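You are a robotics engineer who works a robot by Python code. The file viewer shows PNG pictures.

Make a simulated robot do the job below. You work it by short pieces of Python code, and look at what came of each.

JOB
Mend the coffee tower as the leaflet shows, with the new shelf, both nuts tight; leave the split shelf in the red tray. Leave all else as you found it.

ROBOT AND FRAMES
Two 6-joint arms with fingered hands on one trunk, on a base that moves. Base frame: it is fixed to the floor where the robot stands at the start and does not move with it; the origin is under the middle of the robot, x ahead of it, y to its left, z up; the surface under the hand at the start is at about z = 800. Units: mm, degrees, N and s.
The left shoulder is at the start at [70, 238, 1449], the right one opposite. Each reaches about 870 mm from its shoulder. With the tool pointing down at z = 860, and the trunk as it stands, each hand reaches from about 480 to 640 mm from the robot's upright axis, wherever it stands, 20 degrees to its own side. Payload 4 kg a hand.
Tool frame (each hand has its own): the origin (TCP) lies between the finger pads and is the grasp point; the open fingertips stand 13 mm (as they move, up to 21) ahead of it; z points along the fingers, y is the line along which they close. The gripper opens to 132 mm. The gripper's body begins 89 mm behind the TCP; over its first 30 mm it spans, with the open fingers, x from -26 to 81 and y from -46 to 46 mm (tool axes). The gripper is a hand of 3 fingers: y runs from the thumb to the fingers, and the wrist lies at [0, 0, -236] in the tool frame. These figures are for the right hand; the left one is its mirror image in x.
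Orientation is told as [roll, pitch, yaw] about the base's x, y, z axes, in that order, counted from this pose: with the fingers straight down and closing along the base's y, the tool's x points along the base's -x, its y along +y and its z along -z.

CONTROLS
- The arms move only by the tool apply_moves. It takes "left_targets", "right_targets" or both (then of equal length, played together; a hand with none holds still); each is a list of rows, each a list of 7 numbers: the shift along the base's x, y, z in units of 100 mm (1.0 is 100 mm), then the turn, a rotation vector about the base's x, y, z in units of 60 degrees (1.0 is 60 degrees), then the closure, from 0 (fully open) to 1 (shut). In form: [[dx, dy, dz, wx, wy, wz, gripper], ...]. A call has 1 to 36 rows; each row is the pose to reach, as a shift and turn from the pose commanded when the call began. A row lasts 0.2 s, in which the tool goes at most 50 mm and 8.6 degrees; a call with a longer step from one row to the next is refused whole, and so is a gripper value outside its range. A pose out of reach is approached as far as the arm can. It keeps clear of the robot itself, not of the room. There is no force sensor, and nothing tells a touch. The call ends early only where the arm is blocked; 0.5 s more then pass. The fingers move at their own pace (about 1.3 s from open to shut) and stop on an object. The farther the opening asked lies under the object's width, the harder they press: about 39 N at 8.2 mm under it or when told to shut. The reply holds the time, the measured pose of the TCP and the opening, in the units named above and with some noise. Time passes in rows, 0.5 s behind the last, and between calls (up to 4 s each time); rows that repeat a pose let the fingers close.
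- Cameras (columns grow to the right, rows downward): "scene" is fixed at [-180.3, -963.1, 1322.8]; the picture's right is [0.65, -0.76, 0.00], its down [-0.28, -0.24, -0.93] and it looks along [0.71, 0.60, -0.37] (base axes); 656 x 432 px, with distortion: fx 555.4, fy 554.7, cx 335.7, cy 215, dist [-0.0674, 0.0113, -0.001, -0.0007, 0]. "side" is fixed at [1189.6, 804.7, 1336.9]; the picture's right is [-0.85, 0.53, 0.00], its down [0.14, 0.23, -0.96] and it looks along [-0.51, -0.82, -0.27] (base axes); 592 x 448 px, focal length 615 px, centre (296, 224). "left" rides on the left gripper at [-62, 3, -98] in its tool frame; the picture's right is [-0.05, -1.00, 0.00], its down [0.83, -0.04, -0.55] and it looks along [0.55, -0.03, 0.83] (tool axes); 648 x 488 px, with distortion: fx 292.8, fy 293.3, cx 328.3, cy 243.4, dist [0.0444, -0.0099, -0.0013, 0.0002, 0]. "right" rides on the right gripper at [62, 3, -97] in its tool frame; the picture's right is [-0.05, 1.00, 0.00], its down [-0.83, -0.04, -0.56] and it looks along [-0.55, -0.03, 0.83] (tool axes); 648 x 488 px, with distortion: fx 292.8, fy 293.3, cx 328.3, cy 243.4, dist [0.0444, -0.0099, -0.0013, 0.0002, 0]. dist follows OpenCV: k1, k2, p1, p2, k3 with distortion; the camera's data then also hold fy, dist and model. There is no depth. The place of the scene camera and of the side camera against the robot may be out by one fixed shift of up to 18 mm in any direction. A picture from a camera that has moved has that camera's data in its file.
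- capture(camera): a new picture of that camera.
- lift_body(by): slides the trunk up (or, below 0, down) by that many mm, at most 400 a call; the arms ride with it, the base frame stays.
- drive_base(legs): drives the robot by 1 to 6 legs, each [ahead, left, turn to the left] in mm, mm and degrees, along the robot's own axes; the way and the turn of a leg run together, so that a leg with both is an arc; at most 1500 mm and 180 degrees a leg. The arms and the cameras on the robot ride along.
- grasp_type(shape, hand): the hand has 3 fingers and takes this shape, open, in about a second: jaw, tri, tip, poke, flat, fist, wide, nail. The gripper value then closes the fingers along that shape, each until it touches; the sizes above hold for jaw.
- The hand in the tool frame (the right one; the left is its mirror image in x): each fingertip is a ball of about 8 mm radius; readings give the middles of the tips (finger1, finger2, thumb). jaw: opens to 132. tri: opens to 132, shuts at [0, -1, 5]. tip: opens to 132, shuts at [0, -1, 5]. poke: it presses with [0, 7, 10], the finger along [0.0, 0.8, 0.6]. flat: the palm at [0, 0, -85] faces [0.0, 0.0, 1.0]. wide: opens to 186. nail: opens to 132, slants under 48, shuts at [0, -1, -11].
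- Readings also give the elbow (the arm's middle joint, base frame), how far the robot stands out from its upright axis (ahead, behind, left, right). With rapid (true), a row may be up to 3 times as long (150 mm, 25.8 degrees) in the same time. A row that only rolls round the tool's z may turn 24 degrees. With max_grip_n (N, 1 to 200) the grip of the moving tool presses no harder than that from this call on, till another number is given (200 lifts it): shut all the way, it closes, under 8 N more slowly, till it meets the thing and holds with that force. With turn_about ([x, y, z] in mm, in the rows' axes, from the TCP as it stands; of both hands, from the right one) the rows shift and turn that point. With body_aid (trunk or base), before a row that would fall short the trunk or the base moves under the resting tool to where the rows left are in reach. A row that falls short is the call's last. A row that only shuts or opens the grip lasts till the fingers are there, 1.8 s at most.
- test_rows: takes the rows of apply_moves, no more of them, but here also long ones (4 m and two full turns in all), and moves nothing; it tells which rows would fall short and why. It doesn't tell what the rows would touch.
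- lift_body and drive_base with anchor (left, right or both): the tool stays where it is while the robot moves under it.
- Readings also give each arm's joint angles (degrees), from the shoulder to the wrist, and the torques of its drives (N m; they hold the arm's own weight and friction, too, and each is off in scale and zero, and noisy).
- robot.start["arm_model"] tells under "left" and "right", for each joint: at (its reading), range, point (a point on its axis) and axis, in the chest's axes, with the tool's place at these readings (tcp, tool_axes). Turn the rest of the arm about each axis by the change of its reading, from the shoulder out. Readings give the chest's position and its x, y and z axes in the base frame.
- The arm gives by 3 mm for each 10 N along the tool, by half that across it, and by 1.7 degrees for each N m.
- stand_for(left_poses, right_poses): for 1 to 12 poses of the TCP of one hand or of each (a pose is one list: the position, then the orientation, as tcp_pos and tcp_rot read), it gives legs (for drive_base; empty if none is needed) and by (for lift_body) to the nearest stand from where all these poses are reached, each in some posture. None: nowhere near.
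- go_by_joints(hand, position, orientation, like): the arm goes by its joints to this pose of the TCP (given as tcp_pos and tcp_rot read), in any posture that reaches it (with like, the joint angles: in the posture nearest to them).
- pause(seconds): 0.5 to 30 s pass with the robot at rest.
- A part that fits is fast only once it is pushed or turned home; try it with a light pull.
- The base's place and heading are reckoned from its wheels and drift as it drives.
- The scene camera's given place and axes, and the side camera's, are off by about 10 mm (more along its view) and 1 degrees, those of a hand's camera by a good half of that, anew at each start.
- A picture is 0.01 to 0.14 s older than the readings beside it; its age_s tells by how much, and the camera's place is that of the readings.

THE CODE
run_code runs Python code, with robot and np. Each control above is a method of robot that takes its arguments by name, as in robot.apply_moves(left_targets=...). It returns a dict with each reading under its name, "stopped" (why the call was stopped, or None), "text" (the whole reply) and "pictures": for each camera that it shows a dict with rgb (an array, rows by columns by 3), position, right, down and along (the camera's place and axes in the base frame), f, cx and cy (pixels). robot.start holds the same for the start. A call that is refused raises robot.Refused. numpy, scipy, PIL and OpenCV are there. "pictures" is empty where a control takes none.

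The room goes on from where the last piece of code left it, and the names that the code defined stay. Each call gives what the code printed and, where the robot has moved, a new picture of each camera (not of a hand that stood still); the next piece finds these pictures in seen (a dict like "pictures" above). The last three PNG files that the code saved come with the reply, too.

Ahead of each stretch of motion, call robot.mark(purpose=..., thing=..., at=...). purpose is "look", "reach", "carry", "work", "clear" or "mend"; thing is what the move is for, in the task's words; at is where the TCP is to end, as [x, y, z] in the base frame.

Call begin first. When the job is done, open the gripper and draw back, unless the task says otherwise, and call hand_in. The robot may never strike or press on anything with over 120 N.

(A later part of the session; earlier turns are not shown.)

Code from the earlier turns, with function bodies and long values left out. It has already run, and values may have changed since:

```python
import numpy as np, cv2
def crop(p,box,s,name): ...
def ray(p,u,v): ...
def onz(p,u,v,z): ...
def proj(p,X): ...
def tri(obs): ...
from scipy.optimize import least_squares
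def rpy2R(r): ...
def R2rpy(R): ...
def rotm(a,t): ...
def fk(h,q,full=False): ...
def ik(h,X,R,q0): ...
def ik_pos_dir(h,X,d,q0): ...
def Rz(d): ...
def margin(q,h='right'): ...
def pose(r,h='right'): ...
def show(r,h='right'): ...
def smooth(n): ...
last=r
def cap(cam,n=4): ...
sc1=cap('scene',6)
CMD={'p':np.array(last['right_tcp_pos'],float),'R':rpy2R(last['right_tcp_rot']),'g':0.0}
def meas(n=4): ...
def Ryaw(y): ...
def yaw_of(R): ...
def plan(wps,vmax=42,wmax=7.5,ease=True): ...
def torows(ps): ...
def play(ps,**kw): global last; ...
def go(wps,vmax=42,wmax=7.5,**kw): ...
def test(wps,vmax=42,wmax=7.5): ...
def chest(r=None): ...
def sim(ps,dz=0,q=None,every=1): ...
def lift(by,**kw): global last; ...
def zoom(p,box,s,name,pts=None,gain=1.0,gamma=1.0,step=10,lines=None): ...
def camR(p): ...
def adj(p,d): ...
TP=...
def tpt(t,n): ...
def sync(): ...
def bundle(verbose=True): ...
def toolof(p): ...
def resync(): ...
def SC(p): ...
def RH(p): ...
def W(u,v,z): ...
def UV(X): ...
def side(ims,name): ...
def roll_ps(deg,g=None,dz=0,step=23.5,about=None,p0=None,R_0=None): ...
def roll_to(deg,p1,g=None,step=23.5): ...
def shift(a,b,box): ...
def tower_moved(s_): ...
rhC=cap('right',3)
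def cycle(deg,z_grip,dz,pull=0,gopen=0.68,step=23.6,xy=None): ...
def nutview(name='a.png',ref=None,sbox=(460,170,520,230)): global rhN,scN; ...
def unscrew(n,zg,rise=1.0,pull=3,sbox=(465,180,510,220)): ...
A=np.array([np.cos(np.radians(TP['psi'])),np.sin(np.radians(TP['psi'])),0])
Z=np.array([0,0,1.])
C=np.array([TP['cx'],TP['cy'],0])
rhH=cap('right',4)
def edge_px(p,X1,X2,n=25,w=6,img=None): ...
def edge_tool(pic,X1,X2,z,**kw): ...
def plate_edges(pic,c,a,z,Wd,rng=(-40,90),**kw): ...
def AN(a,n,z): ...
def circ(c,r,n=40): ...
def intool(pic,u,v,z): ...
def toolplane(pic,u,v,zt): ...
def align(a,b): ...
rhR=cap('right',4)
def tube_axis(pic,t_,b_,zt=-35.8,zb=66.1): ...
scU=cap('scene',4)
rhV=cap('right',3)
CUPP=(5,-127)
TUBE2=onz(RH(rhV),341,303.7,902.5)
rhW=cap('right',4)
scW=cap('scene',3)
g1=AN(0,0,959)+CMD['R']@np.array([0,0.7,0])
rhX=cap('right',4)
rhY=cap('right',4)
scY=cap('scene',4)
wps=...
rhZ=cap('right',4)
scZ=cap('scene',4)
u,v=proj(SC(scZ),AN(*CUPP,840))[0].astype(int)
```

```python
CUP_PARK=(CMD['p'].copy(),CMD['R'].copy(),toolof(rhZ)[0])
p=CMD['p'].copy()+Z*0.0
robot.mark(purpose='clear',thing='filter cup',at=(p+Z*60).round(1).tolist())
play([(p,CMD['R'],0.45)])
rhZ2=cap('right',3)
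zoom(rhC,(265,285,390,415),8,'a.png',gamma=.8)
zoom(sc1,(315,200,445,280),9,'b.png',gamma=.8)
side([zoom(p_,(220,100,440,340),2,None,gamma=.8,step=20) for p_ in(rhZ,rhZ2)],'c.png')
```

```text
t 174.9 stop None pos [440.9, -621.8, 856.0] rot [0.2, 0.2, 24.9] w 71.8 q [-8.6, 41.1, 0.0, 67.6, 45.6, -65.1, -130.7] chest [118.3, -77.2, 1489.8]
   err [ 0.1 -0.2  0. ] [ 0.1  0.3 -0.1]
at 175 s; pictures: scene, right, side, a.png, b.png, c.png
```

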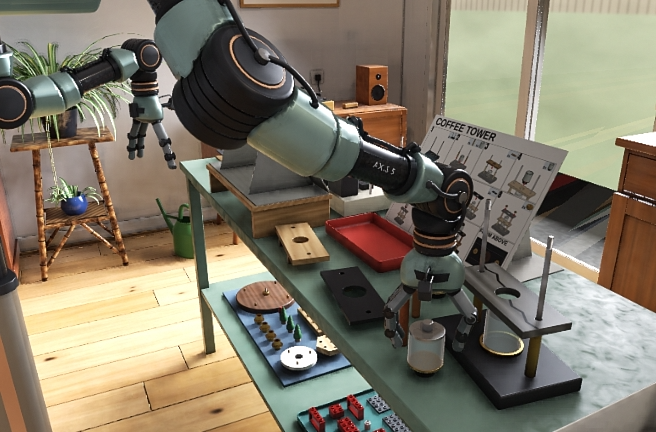

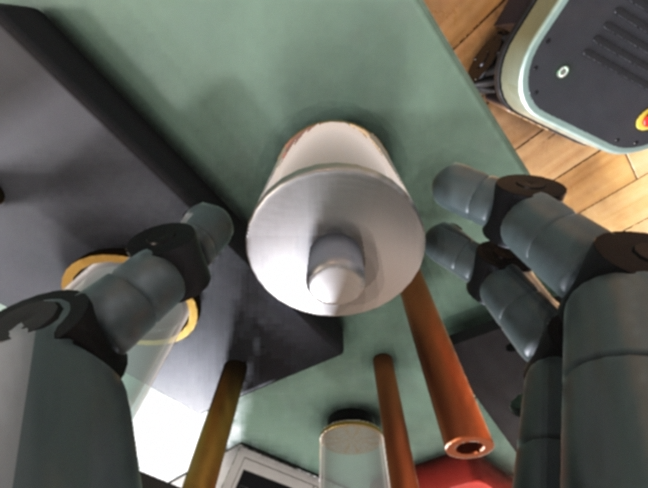

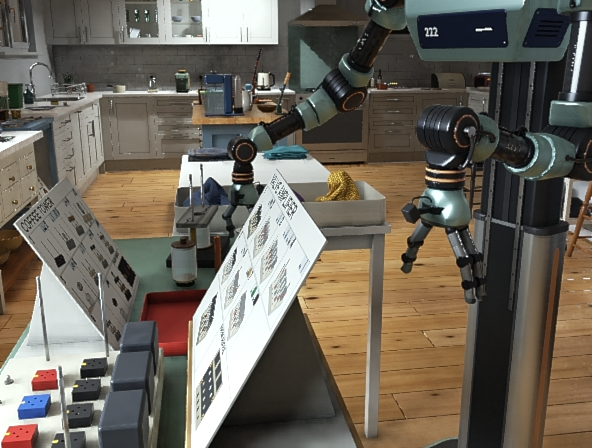

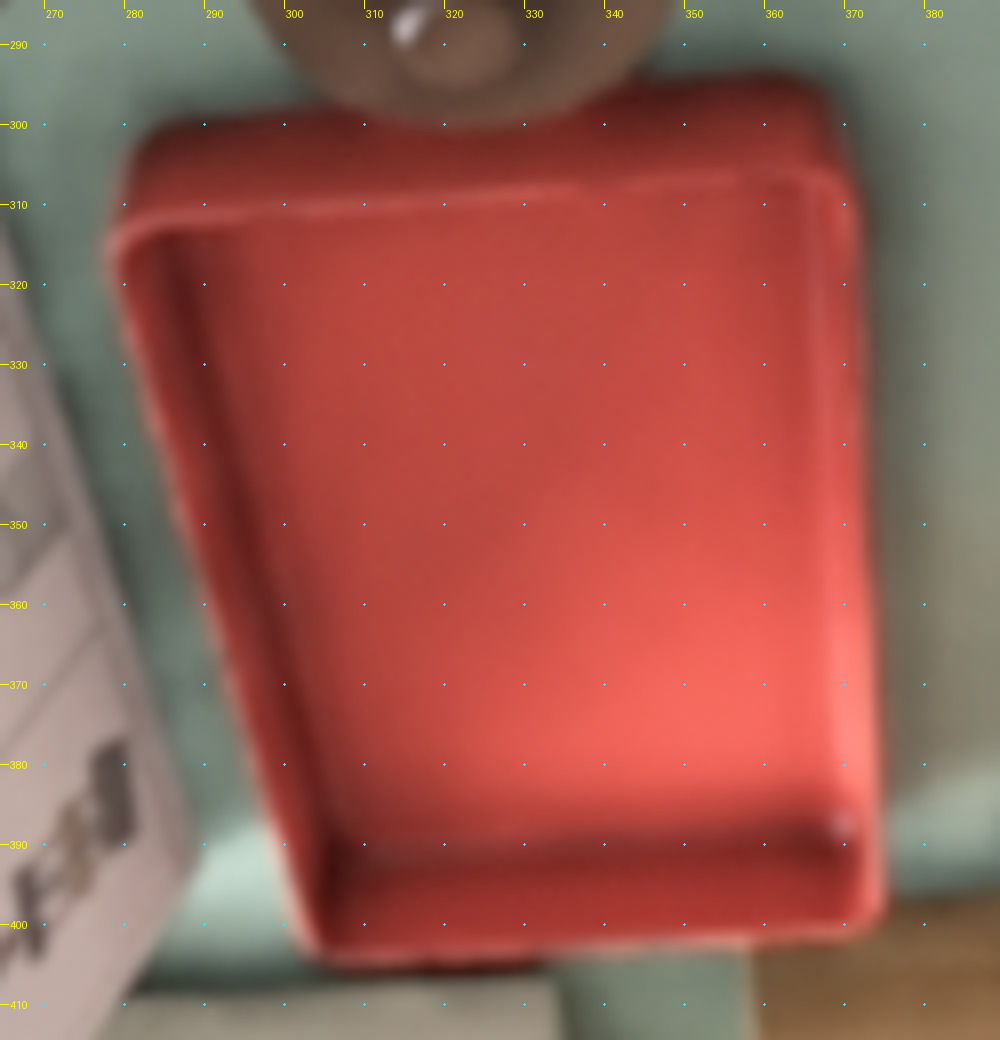

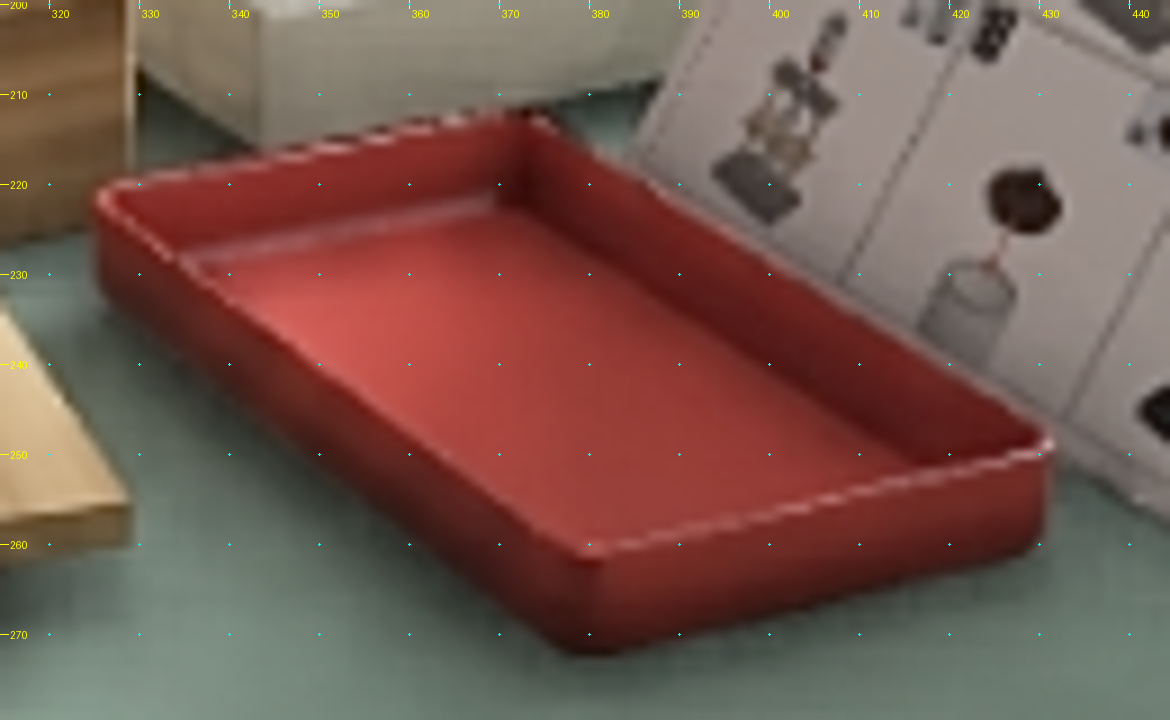

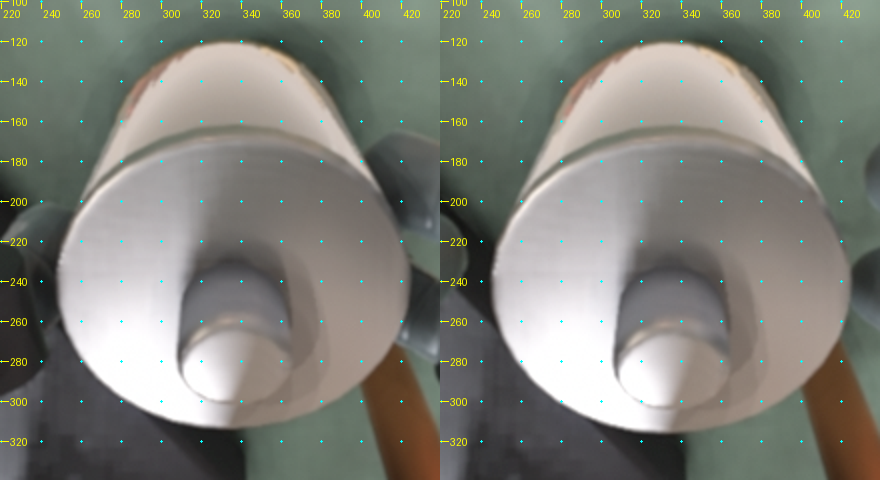

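```python
obs_t=[(RH(rhC),{'B':[(279.5,320),(290.3,360),(302,399)],'F':[(371.8,315),(373.5,355),(374.5,392)],'R':[(290,311.3),(325,308.7),(360,306.3)],'L':[(310,404.3),(340,402.7),(365,401)]}),
       (SC(sc1),{'F':[(330,226),(350,240.7),(372,256.7)],'R':[(385,260),(405,255.3),(426,250.3)],'L':[(332,219.3),(350,215.8),(368,212.3)],'B':[(380,216),(403,230.5),(426,245)]})]
def ft(x):
    c=np.array([x[0],x[1],0]);a=np.array([np.cos(x[2]),np.sin(x[2]),0]);n=np.array([a[1],-a[0],0]);r=[]
    for p_,o in obs_t:
        for k,pts_ in o.items():
            for u,v in pts_:
                X=onz(p_,u,v,x[5])-c
                r.append({'B':X@n-x[4]/2,'F':X@n+x[4]/2,'R':X@a+x[3]/2,'L':X@a-x[3]/2}[k]*(1 if k in'BF' else .5))
    return r
s=least_squares(ft,[768,-302,1.14,250,135,835]);print(s.x,np.degrees(s.x[2]),np.std(s.fun))
TRAY=np.array([s.x[0],s.x[1],0]);TPSI=np.degrees(s.x[2]);TA=np.array([np.cos(s.x[2]),np.sin(s.x[2]),0])
NEW=np.array([TP['nx'],TP['ny'],0]);print(NEW,TP['npsi'],TP['nz'])
for dz in(-100,-120):
    print(dz);q=None
    for X,y_ in[(AN(20,0,1020),55.9),(AN(20,0,917),55.9),(AN(20,0,1058),55.9),(AN(120,-20,1065),58),(AN(280,-20,1000),62),(TRAY+20*TA+Z*900,TPSI),(TRAY+20*TA+Z*815,TPSI),(NEW+20*A+Z*900,55.9),(NEW+20*A+Z*830,55.9)]:
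        q=sim([(X,Ryaw(y_),0)],dz=dz,q=q)
```

```text
[ 773.4 -289.2    1.2  257.   137.7  831.8] 66.13235657183714 0.7655098988311482
[ 644.9 -177.1    0. ] 55.91473697999466 830.7990816351445
-100
0 [ 554.2 -680.6 1020. ] 56 [  12.6   60.2   76.1   58.3  -95.5 -157.9] 0.0
0 [ 554.2 -680.6  917. ] 56 [  14.    49.1   63.5   47.4  -86.2 -165.5] 0.0
0 [ 554.2 -680.6 1058. ] 56 [  13.8   63.8   78.8   61.8  -98.7 -156. ] 0.0
0 [ 593.9 -586.7 1065. ] 58 [  22.    49.4   87.8   48.8 -110.6 -149.6] 0.0
0 [ 684.  -454.5 1000. ] 62 [  33.8   19.5   75.2   17.1 -109.8 -157. ] 0.0
0 [ 781.5 -270.9  900. ] 66 [  61.4   -3.6   10.8   -1.7  -71.3 -152.3] 8.2
0 [ 781.5 -270.9  815. ] 66 [  54.2   -3.3   10.8   -2.1  -60.9 -152.4] 39.8
0 [ 656.1 -160.5  900. ] 56 [  61.8  -15.9    2.    -8.2  -72.5 -128.2] 65.8
0 [ 656.1 -160.5  830. ] 56 [  55.2  -14.9    2.    -9.9  -62.7 -128.2] 38.1
-120
0 [ 554.2 -680.6 1020. ] 56 [  13.1   62.1   77.6   60.2  -97.2 -156.8] 0.0
0 [ 554.2 -680.6  917. ] 56 [  13.2   51.3   66.7   49.5  -88.3 -163.8] 0.0
0 [ 554.2 -680.6 1058. ] 56 [  15.    65.4   79.8   63.4 -100.6 -155.2] 0.0
0 [ 593.9 -586.7 1065. ] 58 [  23.8   50.4   88.7   50.  -113.  -148.9] 0.0
0 [ 684.  -454.5 1000. ] 62 [  35.    19.9   77.    17.6 -112.7 -156.6] 0.0
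0 [ 781.5 -270.9  900. ] 66 [  63.1   -3.6   10.8   -1.6  -73.7 -152.3] 2.0
0 [ 781.5 -270.9  815. ] 66 [  55.8   -3.4   10.8   -2.   -63.3 -152.4] 31.6
0 [ 656.1 -160.5  900. ] 56 [  63.8  -16.2    2.    -7.7  -75.2 -128.2] 72.6
0 [ 656.1 -160.5  830. ] 56 [  57.1  -15.2    2.    -9.4  -65.5 -128.2] 46.6
at 175 s; pictures: none, as the robot has not moved
```

```python
AS=22
robot.mark(purpose='reach',thing='split shelf',at=AN(AS,0,918).round(1).tolist())
p=CMD['p'].copy()
wps=[(p+Z*55,Ryaw(27),0.45,30),(AN(10,-95,985),Ryaw(37),0.32),(AN(18,-35,1028),Ryaw(49),0.2),(AN(AS,0,1032),Ryaw(55.9),0.2,25)]
ps=plan(wps,40,8.3);q=sim(ps,every=3);play(ps)
lift(-95)
rha=cap('right',4);sca=cap('scene',3);print(toolof(rha)[0],last['right_fingertips'])
o,E=plate_edges(rha,C,A,TP['zm'],TP['Wm'],rng=(-15,95))
zoom(rha,(130,0,530,400),3,'a.png',gamma=.7,step=20,pts=E)
zoom(sca,(440,150,600,350),6,'b.png',gamma=.7)
```

```text
0 [ 440.8 -621.6  869.4] 25 [  -9.8   42.6   69.9   47.1  -65.9 -130.1] 0.0
3 [ 459.4 -630.4  958.1] 33 [ -15.1   56.    83.8   57.6  -71.5 -128.7] 0.0
6 [ 525.9 -663.5 1028.2] 49 [   2.6   55.6   75.9   55.9  -84.6 -151. ] 0.0
8 [ 555.3 -679.  1032. ] 56 [  13.5   50.5   66.    48.7  -87.9 -164. ] 0.0
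t 177.2 stop None pos [555.6, -679.1, 1033.1] rot [0.5, 0.0, 55.8] w 104.6 q [13.5, 50.7, 0.0, 66.6, 48.8, -88.5, -163.5] chest [118.4, -77.0, 1490.5]
   err [ 0.3 -0.1  1.1] [ 0.3  0.4 -0.1]
t 178.9 stop None pos [556.4, -680.5, 937.9] rot [0.2, 0.1, 55.8] w 104.6 q [13.4, 50.8, 0.0, 66.9, 49.0, -88.5, -163.3] chest [117.8, -77.4, 1393.5]
   err [ 1.1 -1.5  0.9] [-841.0, 99.0]
[ 556.9 -679.7  938.2] [[12.3, 60.3, 6.7], [-12.0, 59.8, 5.4], [0.5, -62.2, 4.1]]
front {'off': np.float64(42.45), 'ang': np.float64(-0.08), 'rms': np.float64(0.08), 'n': 18, 'mid': [-24.2, 42.5, 21.4]} 
back {'off': np.float64(-37.49), 'ang': np.float64(-0.57), 'rms': np.float64(0.1), 'n': 24, 'mid': [-18.5, -37.3, 21.1]} 
 centre y 2.48 width 79.94 ang -0.32
at 179 s; pictures: scene, right, left, side, a.png, b.png
```

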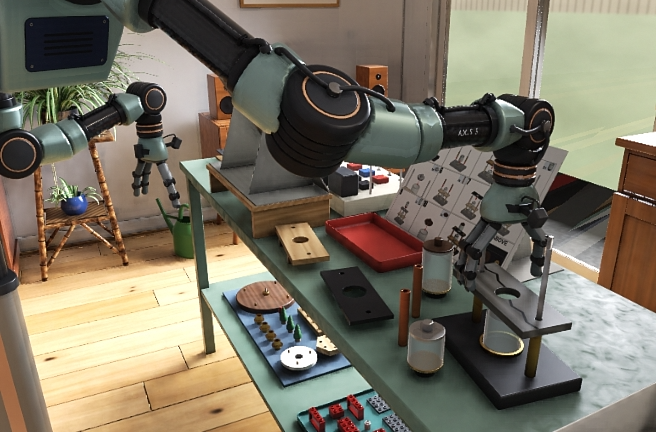

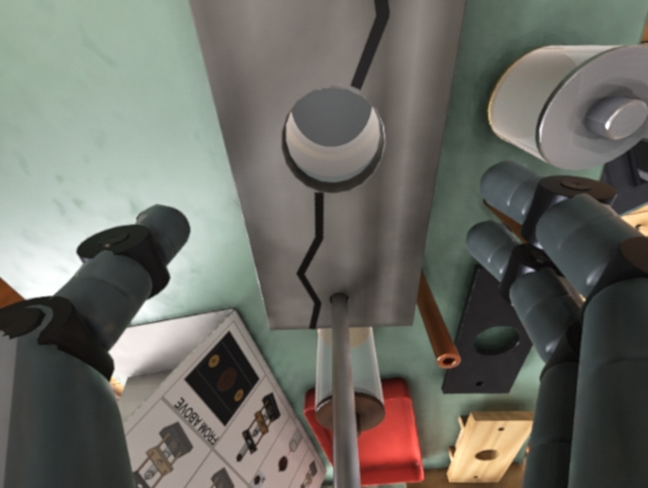

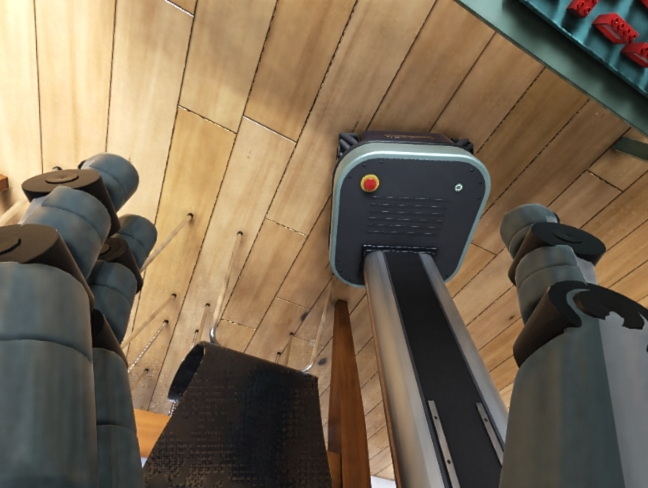

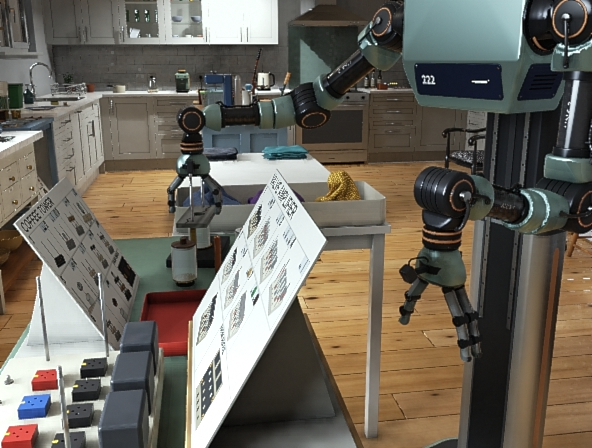

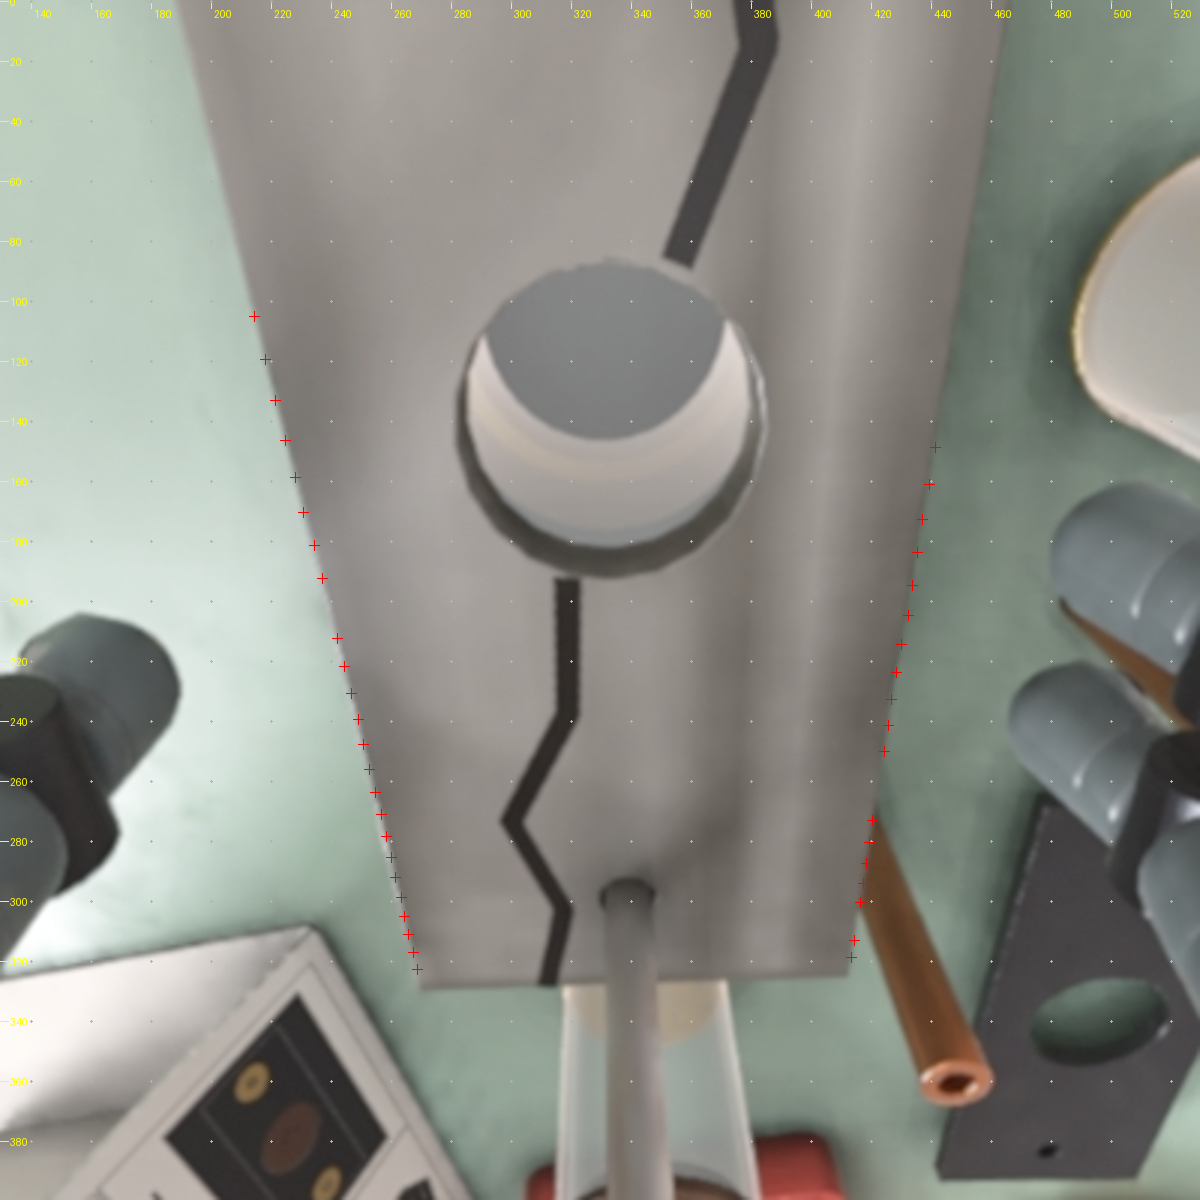

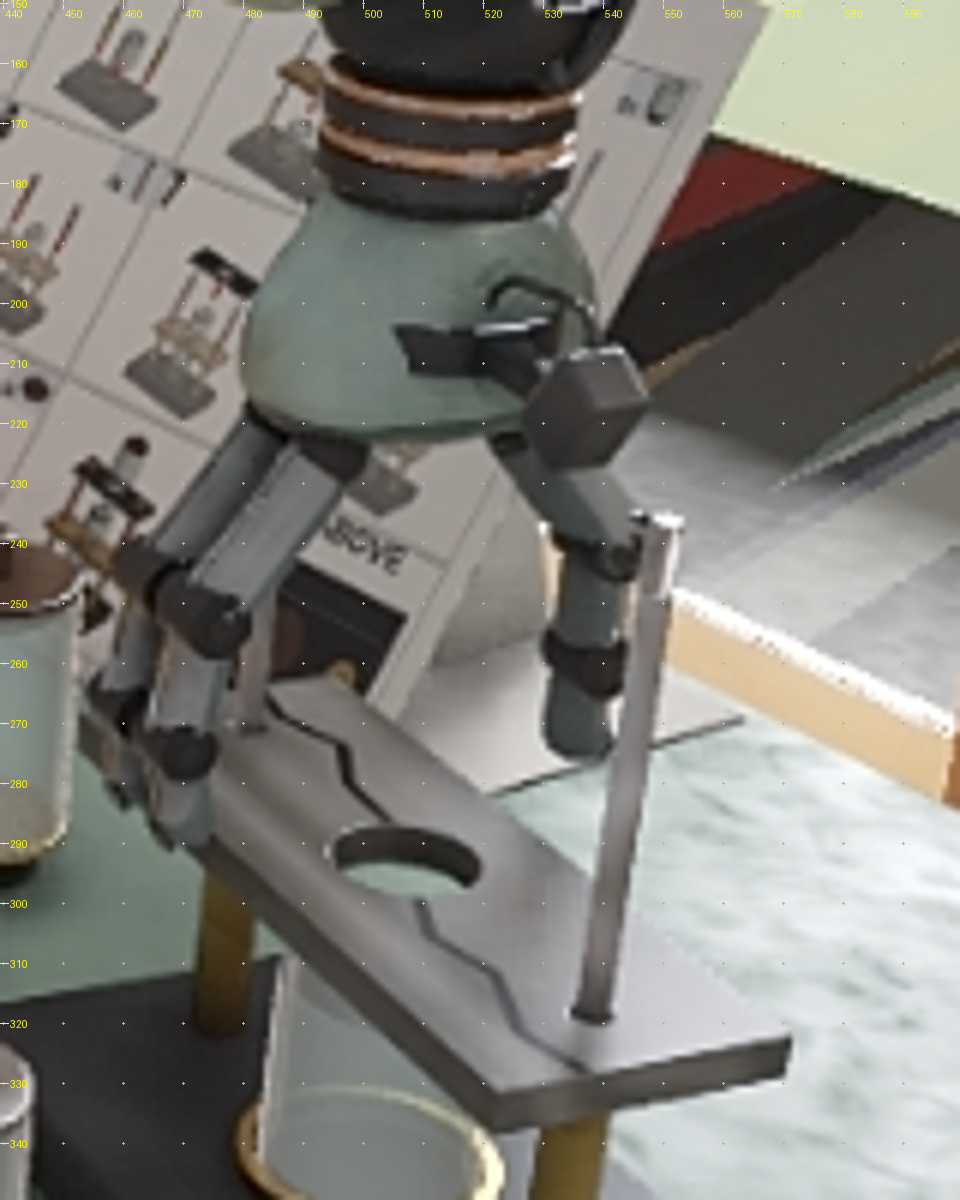

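```python
g1=CMD['p']+CMD['R']@np.array([0,2.6,0]);g1[2]=917.5;Rg=Ryaw(56.15)
play([((CMD['p']+g1)/2,Rg,0.25),(g1,Rg,0.29),(g1,Rg,1.0)],max_grip_n=25)
rhb=cap('right',4);scb=cap('scene',3);print(toolof(rhb)[0],last['right_fingertips'],last['right_joint torques'])
o,E=plate_edges(rhb,C,A,TP['zm'],TP['Wm'],rng=(45,95))
SHELF_GRIP=(g1.copy(),Rg.copy(),toolof(rhb)[0],np.array(last['right_tcp_pos']))
robot.mark(purpose='carry',thing='split shelf, off the rods',at=(g1+Z*143).round(1).tolist())
go([(g1+Z*143,None,None)],14)
rhc=cap('right',4);scc=cap('scene',4);print(toolof(rhc)[0],last['right_fingertips'],last['right_joint torques'])
side([zoom(p_,(170,20,490,400),2,None,gamma=.7,step=20) for p_ in(rhb,rhc)],'a.png')
zoom(scc,(440,150,600,280),7,'b.png',gamma=.7);tower_moved(scc)
```

```text
t 180.9 stop None pos [554.9, -675.7, 918.9] rot [0.2, 0.0, 56.2] w 73.3 q [13.4, 48.9, 0.0, 64.8, 47.3, -86.6, -164.8] chest [117.9, -77.5, 1393.5]
   err [1.7 1.8 1.4] [0.1 0.2 0. ]
[ 555.9 -676.4  918.2] [[11.7, 43.9, 5.4], [-12.6, 43.5, 4.6], [0.0, -46.4, 4.0]] [5.12, 15.32, -1.25, 3.66, -0.01, 0.4, 0.06]
front {'off': np.float64(38.82), 'ang': np.float64(0.42), 'rms': np.float64(0.07), 'n': 20, 'mid': [-46.1, 38.5, 1.3]} 
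back {'off': np.float64(-40.96), 'ang': np.float64(0.48), 'rms': np.float64(0.14), 'n': 22, 'mid': [-42.2, -41.3, 1.0]} 
 centre y -1.07 width 79.78 ang 0.45
t 183.7 stop None pos [555.7, -677.5, 1060.4] rot [0.3, -0.1, 56.1] w 72.7 q [13.4, 63.9, 0.0, 79.9, 62.2, -99.0, -155.1] chest [118.1, -77.7, 1393.5]
   err [ 2.5  0.  -0.1] [ 0.3  0.2 -0. ]
[ 556.7 -677.4 1061.4] [[11.7, 43.9, 5.4], [-12.6, 43.5, 4.6], [0.0, -46.4, 4.0]] [5.59, 16.57, -1.25, 2.1, -0.23, -0.08, -0.01]
base corners shift px [[-0.23999999463558197, -0.009999999776482582], [-0.10000000149011612, -0.0], [23.989999771118164, -3.6700000762939453]]
at 184 s; pictures: scene, right, side, a.png, b.png
```

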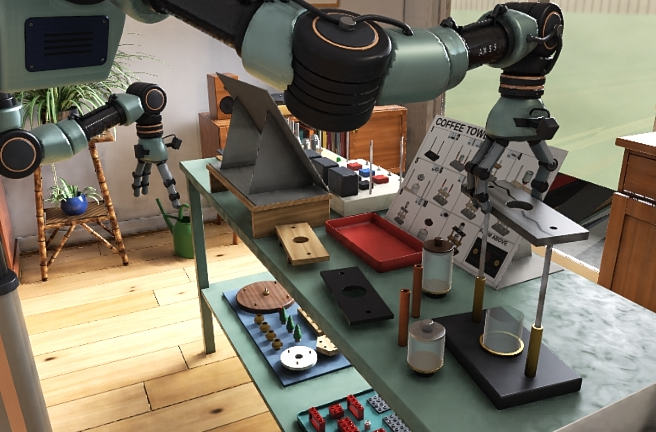

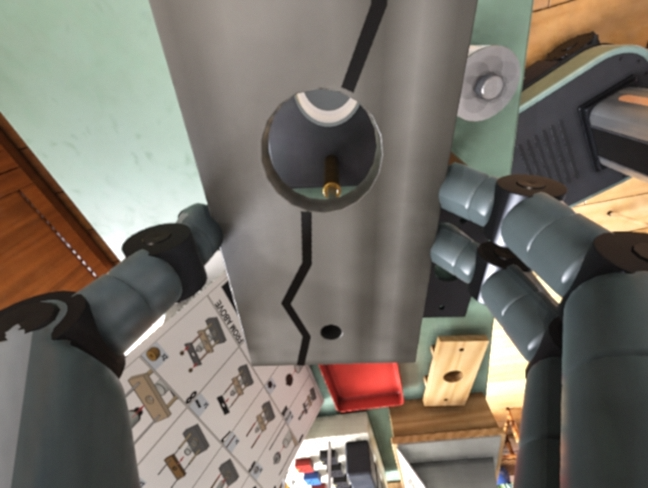

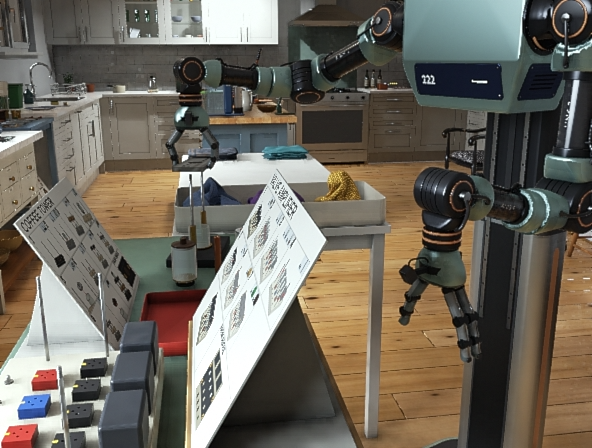

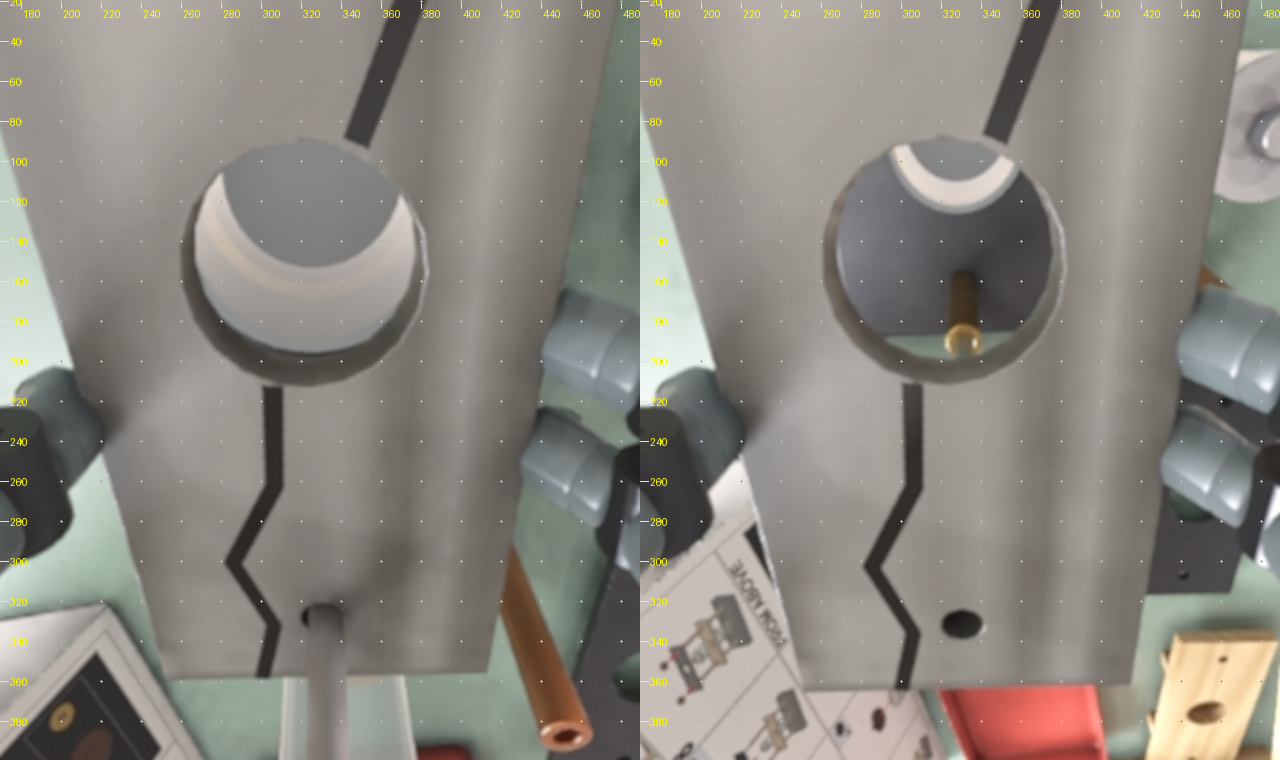

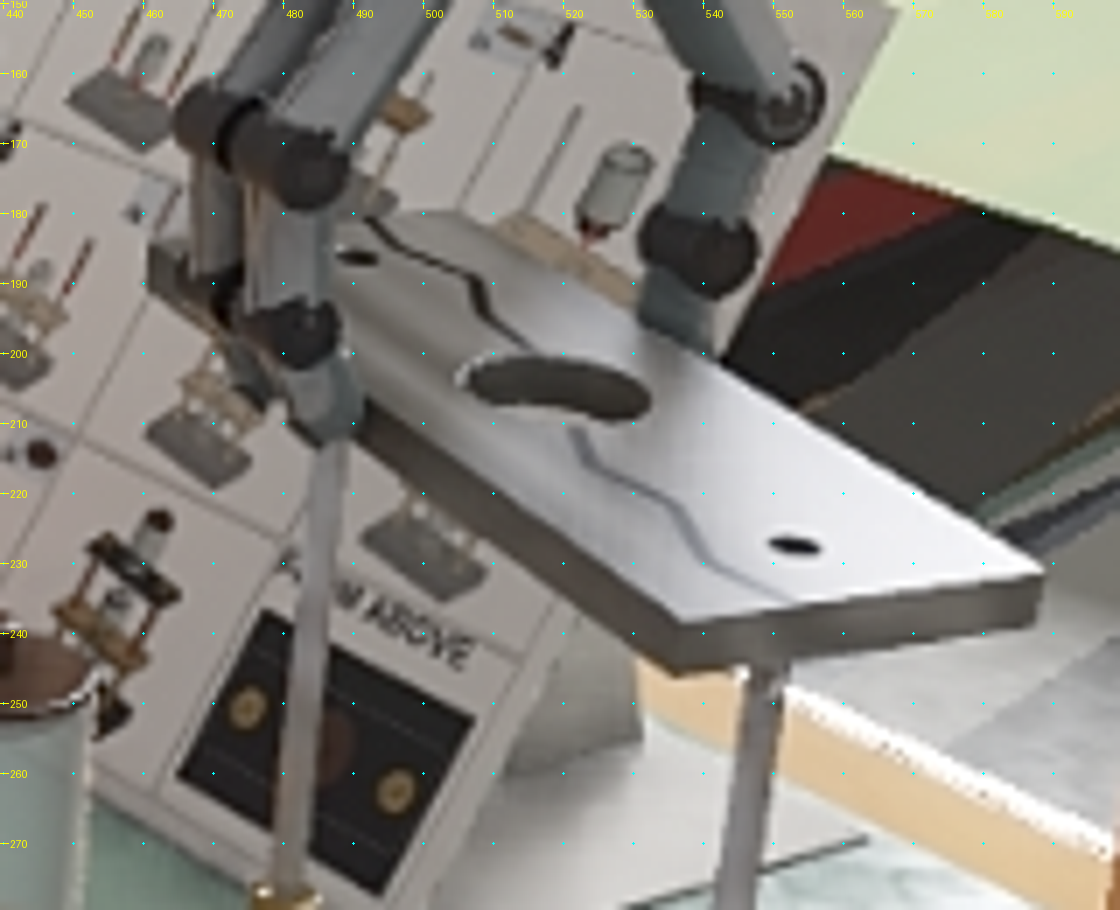

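```python
def tower_moved(s_): print('base corners shift px',[shift(sc1,s_,b) for b in[(485,380,520,420),(565,365,595,400)]])
p=CMD['p'].copy()
TR=TRAY+TA*6
wps=[(p+Z*13,None,None,14),(AN(65,-55,1074),Ryaw(57),None),(AN(160,-75,1015),Ryaw(60),None),(AN(330,-50,975),Ryaw(64),None),(TR+Z*965,Ryaw(TPSI),None)]
ps=plan(wps,40,8.3);q=sim(ps,every=1);test(wps,40)
q=sim([(TR+Z*z_,Ryaw(TPSI),0) for z_ in(835,825,813)],dz=-135,q=q)
```

```text
0 [ 553.2 -677.5 1067.2] 56 [  13.4   64.6   80.1   62.9  -99.  -155.1] 0.0
1 [ 547.4 -657.8 1073.7] 56 [   9.3   67.7   85.8   67.1  -97.7 -150.2] 0.0
2 [ 536.5 -620.9 1073.9] 57 [   2.1   72.7   94.9   72.9  -93.5 -142.1] 0.0
3 [ 543.7 -589.  1058.6] 58 [   5.3   64.5   97.9   65.4  -98.7 -140.4] 0.0
4 [ 556.2 -558.6 1038.6] 59 [   9.1   54.4   98.6   55.9 -104.  -141.5] 0.0
5 [ 568.7 -528.2 1018.6] 60 [  11.7   45.3   98.4   46.9 -107.5 -143.4] 0.0
6 [ 591.7 -500.2 1007.9] 61 [  16.4   36.1   95.6   37.2 -110.9 -147. ] 0.0
7 [ 617.1 -472.6  999.1] 62 [  20.9   28.    91.5   28.3 -112.2 -150.7] 0.0
8 [ 642.5 -445.   990.4] 62 [  25.    21.1   86.6   20.6 -111.8 -153.7] 0.0
9 [ 667.8 -417.5  981.7] 63 [  29.    15.3   80.6   14.2 -109.9 -155.8] 0.0
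10 [ 692.8 -389.3  974.4] 64 [  33.1   10.2   73.8    9.  -107.1 -157. ] 0.0
11 [ 716.5 -359.1  971.7] 65 [  37.5    5.8   66.6    4.7 -104.2 -156.9] 0.0
12 [ 740.3 -329.   969. ] 65 [  42.6    1.9   57.7    1.5 -100.3 -156.2] 0.0
13 [ 764.  -298.8  966.3] 66 [  49.    -1.3   45.7   -0.8  -94.7 -154.8] 0.0
14 [ 775.8 -283.7  965. ] 66 [  53.3   -2.7   37.5   -1.6  -90.8 -153.9] 0.0
every row is in reach
right fingertips at the last pose, as now bent (base frame): [[732.0, -277.0, 960.0], [743.0, -255.0, 960.0], [820.0, -303.0, 961.0]]
0 [ 775.8 -283.7  835. ] 66 [  53.1   -2.7   38.7   -1.6  -91.8 -153.9] 0.0
1 [ 775.8 -283.7  825. ] 66 [  53.5   -2.7   36.2   -1.6  -89.7 -153.8] 0.0
2 [ 775.8 -283.7  813. ] 66 [  54.1   -2.6   32.8   -1.5  -87.  -153.8] 0.0
at 184 s; pictures: scene, side
```

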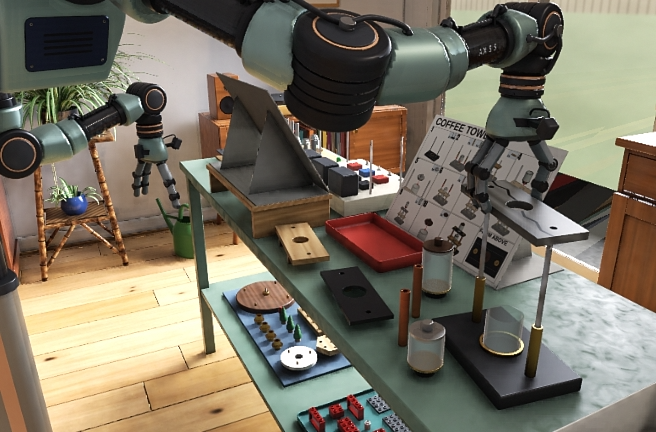

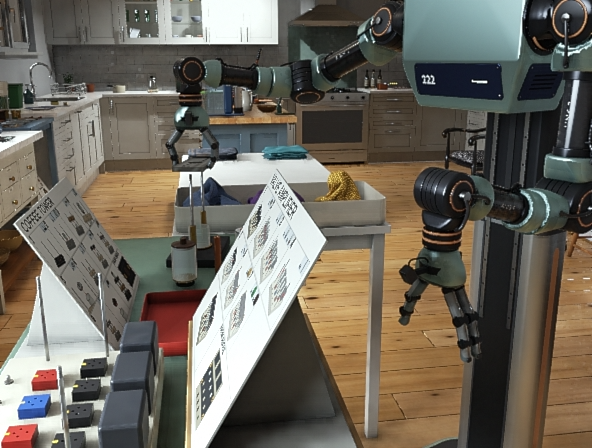

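```python
robot.mark(purpose='carry',thing='split shelf, into the red tray',at=(TR+Z*816).round(1).tolist())
play(ps)
lift(-112)
rhd=cap('right',4);scd=cap('scene',4);print(toolof(rhd)[0],last['right_fingertips'])
TN=np.array([TA[1],-TA[0],0])
rim=[TRAY+TA*a_*128.5+TN*n_*68.8+Z*831.8 for a_,n_ in((-1,-1),(1,-1),(1,1),(-1,1),(-1,-1))]
rimd=np.vstack([np.linspace(rim[i],rim[i+1],30) for i in range(4)])
pT,RT=toolof(rhd);vis=[X for X in rimd if (RT.T@(X-pT))[0]<60]
zoom(rhd,(60,0,600,488),2,'a.png',gamma=.8,step=20,pts=proj(RH(rhd),vis))
zoom(scd,(300,140,460,290),7,'b.png',gamma=.7)
```

```text
t 187.9 stop None pos [775.6, -282.8, 963.6] rot [0.3, 0.3, 65.9] w 72.5 q [52.1, -2.8, 0.0, 39.8, -1.8, -92.1, -153.6] chest [118.6, -75.6, 1395.4]
   err [-0.2  0.9 -1.4] [-0.2  0.4 -0.2]
t 189.8 stop None pos [774.1, -283.6, 852.9] rot [0.3, 0.3, 65.9] w 72.5 q [52.3, -2.8, 0.0, 39.6, -1.7, -92.1, -153.6] chest [119.2, -76.9, 1282.3]
   err [-1.7  0.1 -0.1] [-729.0, 211.0]
[ 775.1 -283.7  854.2] [[10.8, 43.3, 5.1], [-12.6, 43.5, 4.6], [0.0, -46.4, 4.0]]
at 190 s; pictures: scene, right, left, side, a.png, b.png
```

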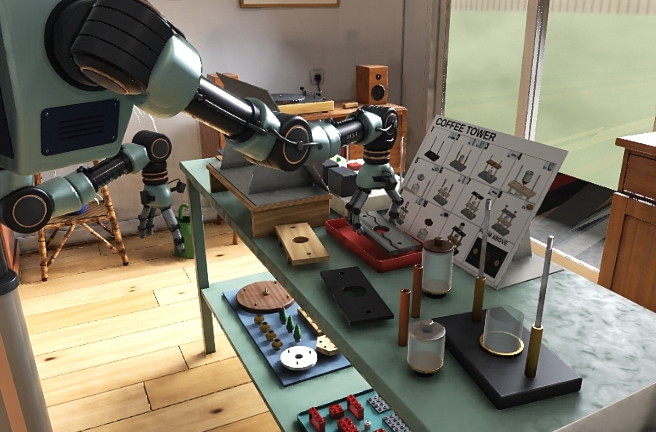

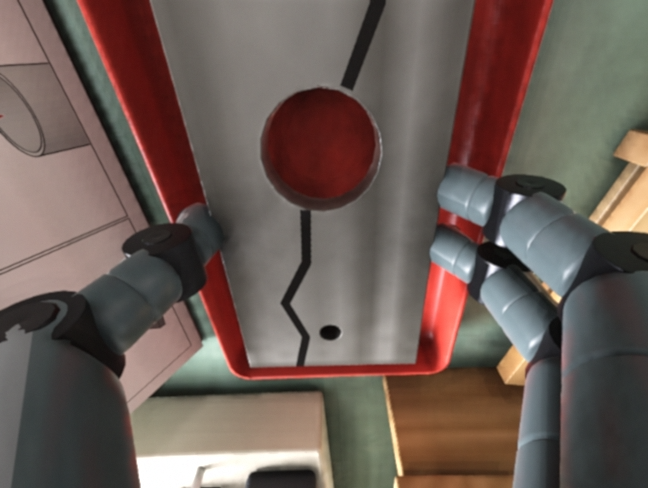

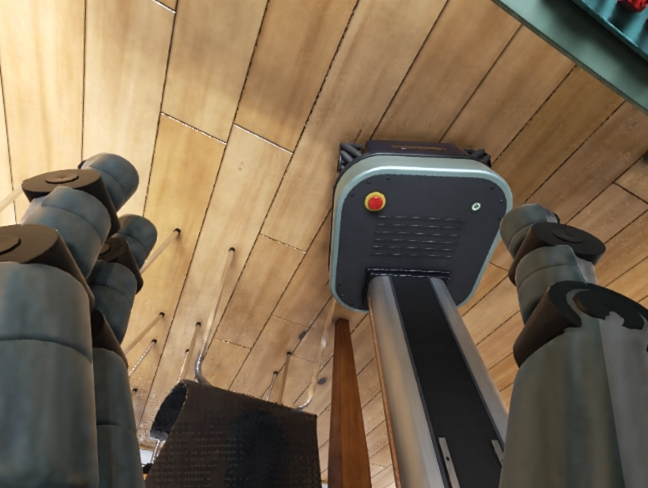

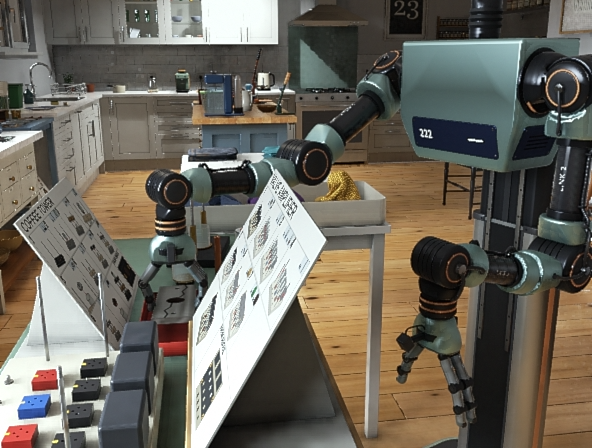

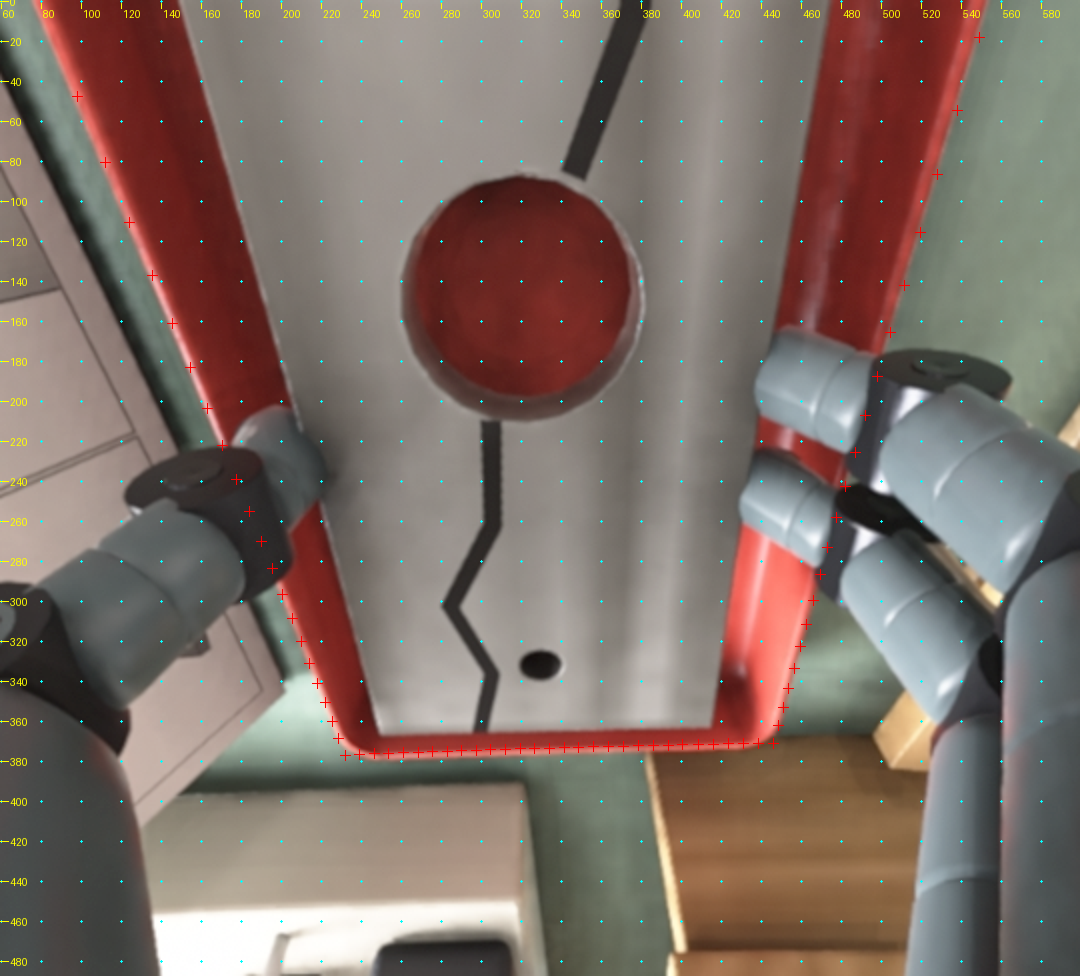

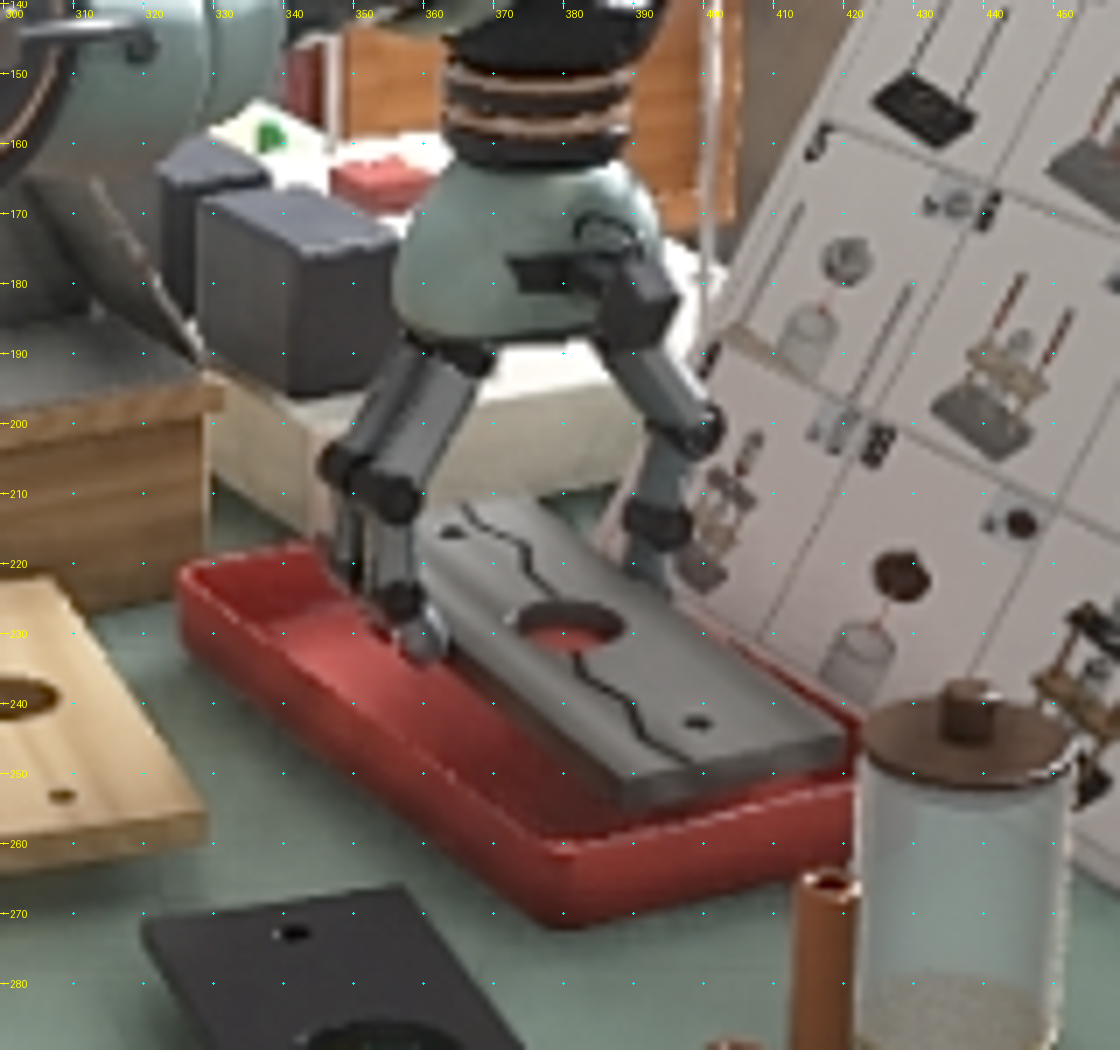

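```python
p=TR+TA*7-TN*0.3
go([(p+Z*830,None,None,16),(p+Z*816,None,None,6)])
print(last['right_fingertips'])
rhe=cap('right',3);sce=cap('scene',4)
robot.mark(purpose='clear',thing='split shelf',at=(p+Z*880).round(1).tolist())
play([(CMD['p'].copy(),CMD['R'],0.345)])
print(last['right_fingertips'])
rhf=cap('right',3);scf=cap('scene',4)
side([zoom(p_,(60,0,600,420),1,None,gamma=.8,step=40) for p_ in(rhe,rhf)],'a.png')
side([zoom(p_,(315,170,435,280),6,None,gamma=.7) for p_ in(sce,scf)],'b.png')
print('tray shift',shift(sc1,scf,(365,255,400,278)))
```

```text
t 191.1 stop None pos [776.7, -277.0, 817.9] rot [0.3, 0.3, 65.9] w 72.4 q [56.7, -3.2, 0.0, 24.6, -1.8, -81.6, -152.8] chest [118.1, -73.9, 1282.2]
   err [-1.7  0.2  1.9] [-0.2  0.4 -0.2]
[[10.8, 43.3, 5.1], [-12.6, 43.5, 4.6], [0.0, -46.4, 4.0]]
t 192.6 stop None pos [779.7, -277.2, 817.4] rot [0.3, 0.3, 65.9] w 88.5 q [57.1, -3.1, 0.0, 24.0, -1.7, -81.3, -152.9] chest [118.6, -74.2, 1282.1]
   err [1.3 0.  1.4] [-0.2  0.4 -0.2]
[[12.5, 53.9, 4.8], [-11.7, 53.2, 4.7], [0.7, -52.4, 4.0]]
tray shift [0.7900000214576721, 0.4399999976158142]
at 193 s; pictures: scene, right, side, a.png, b.png
```

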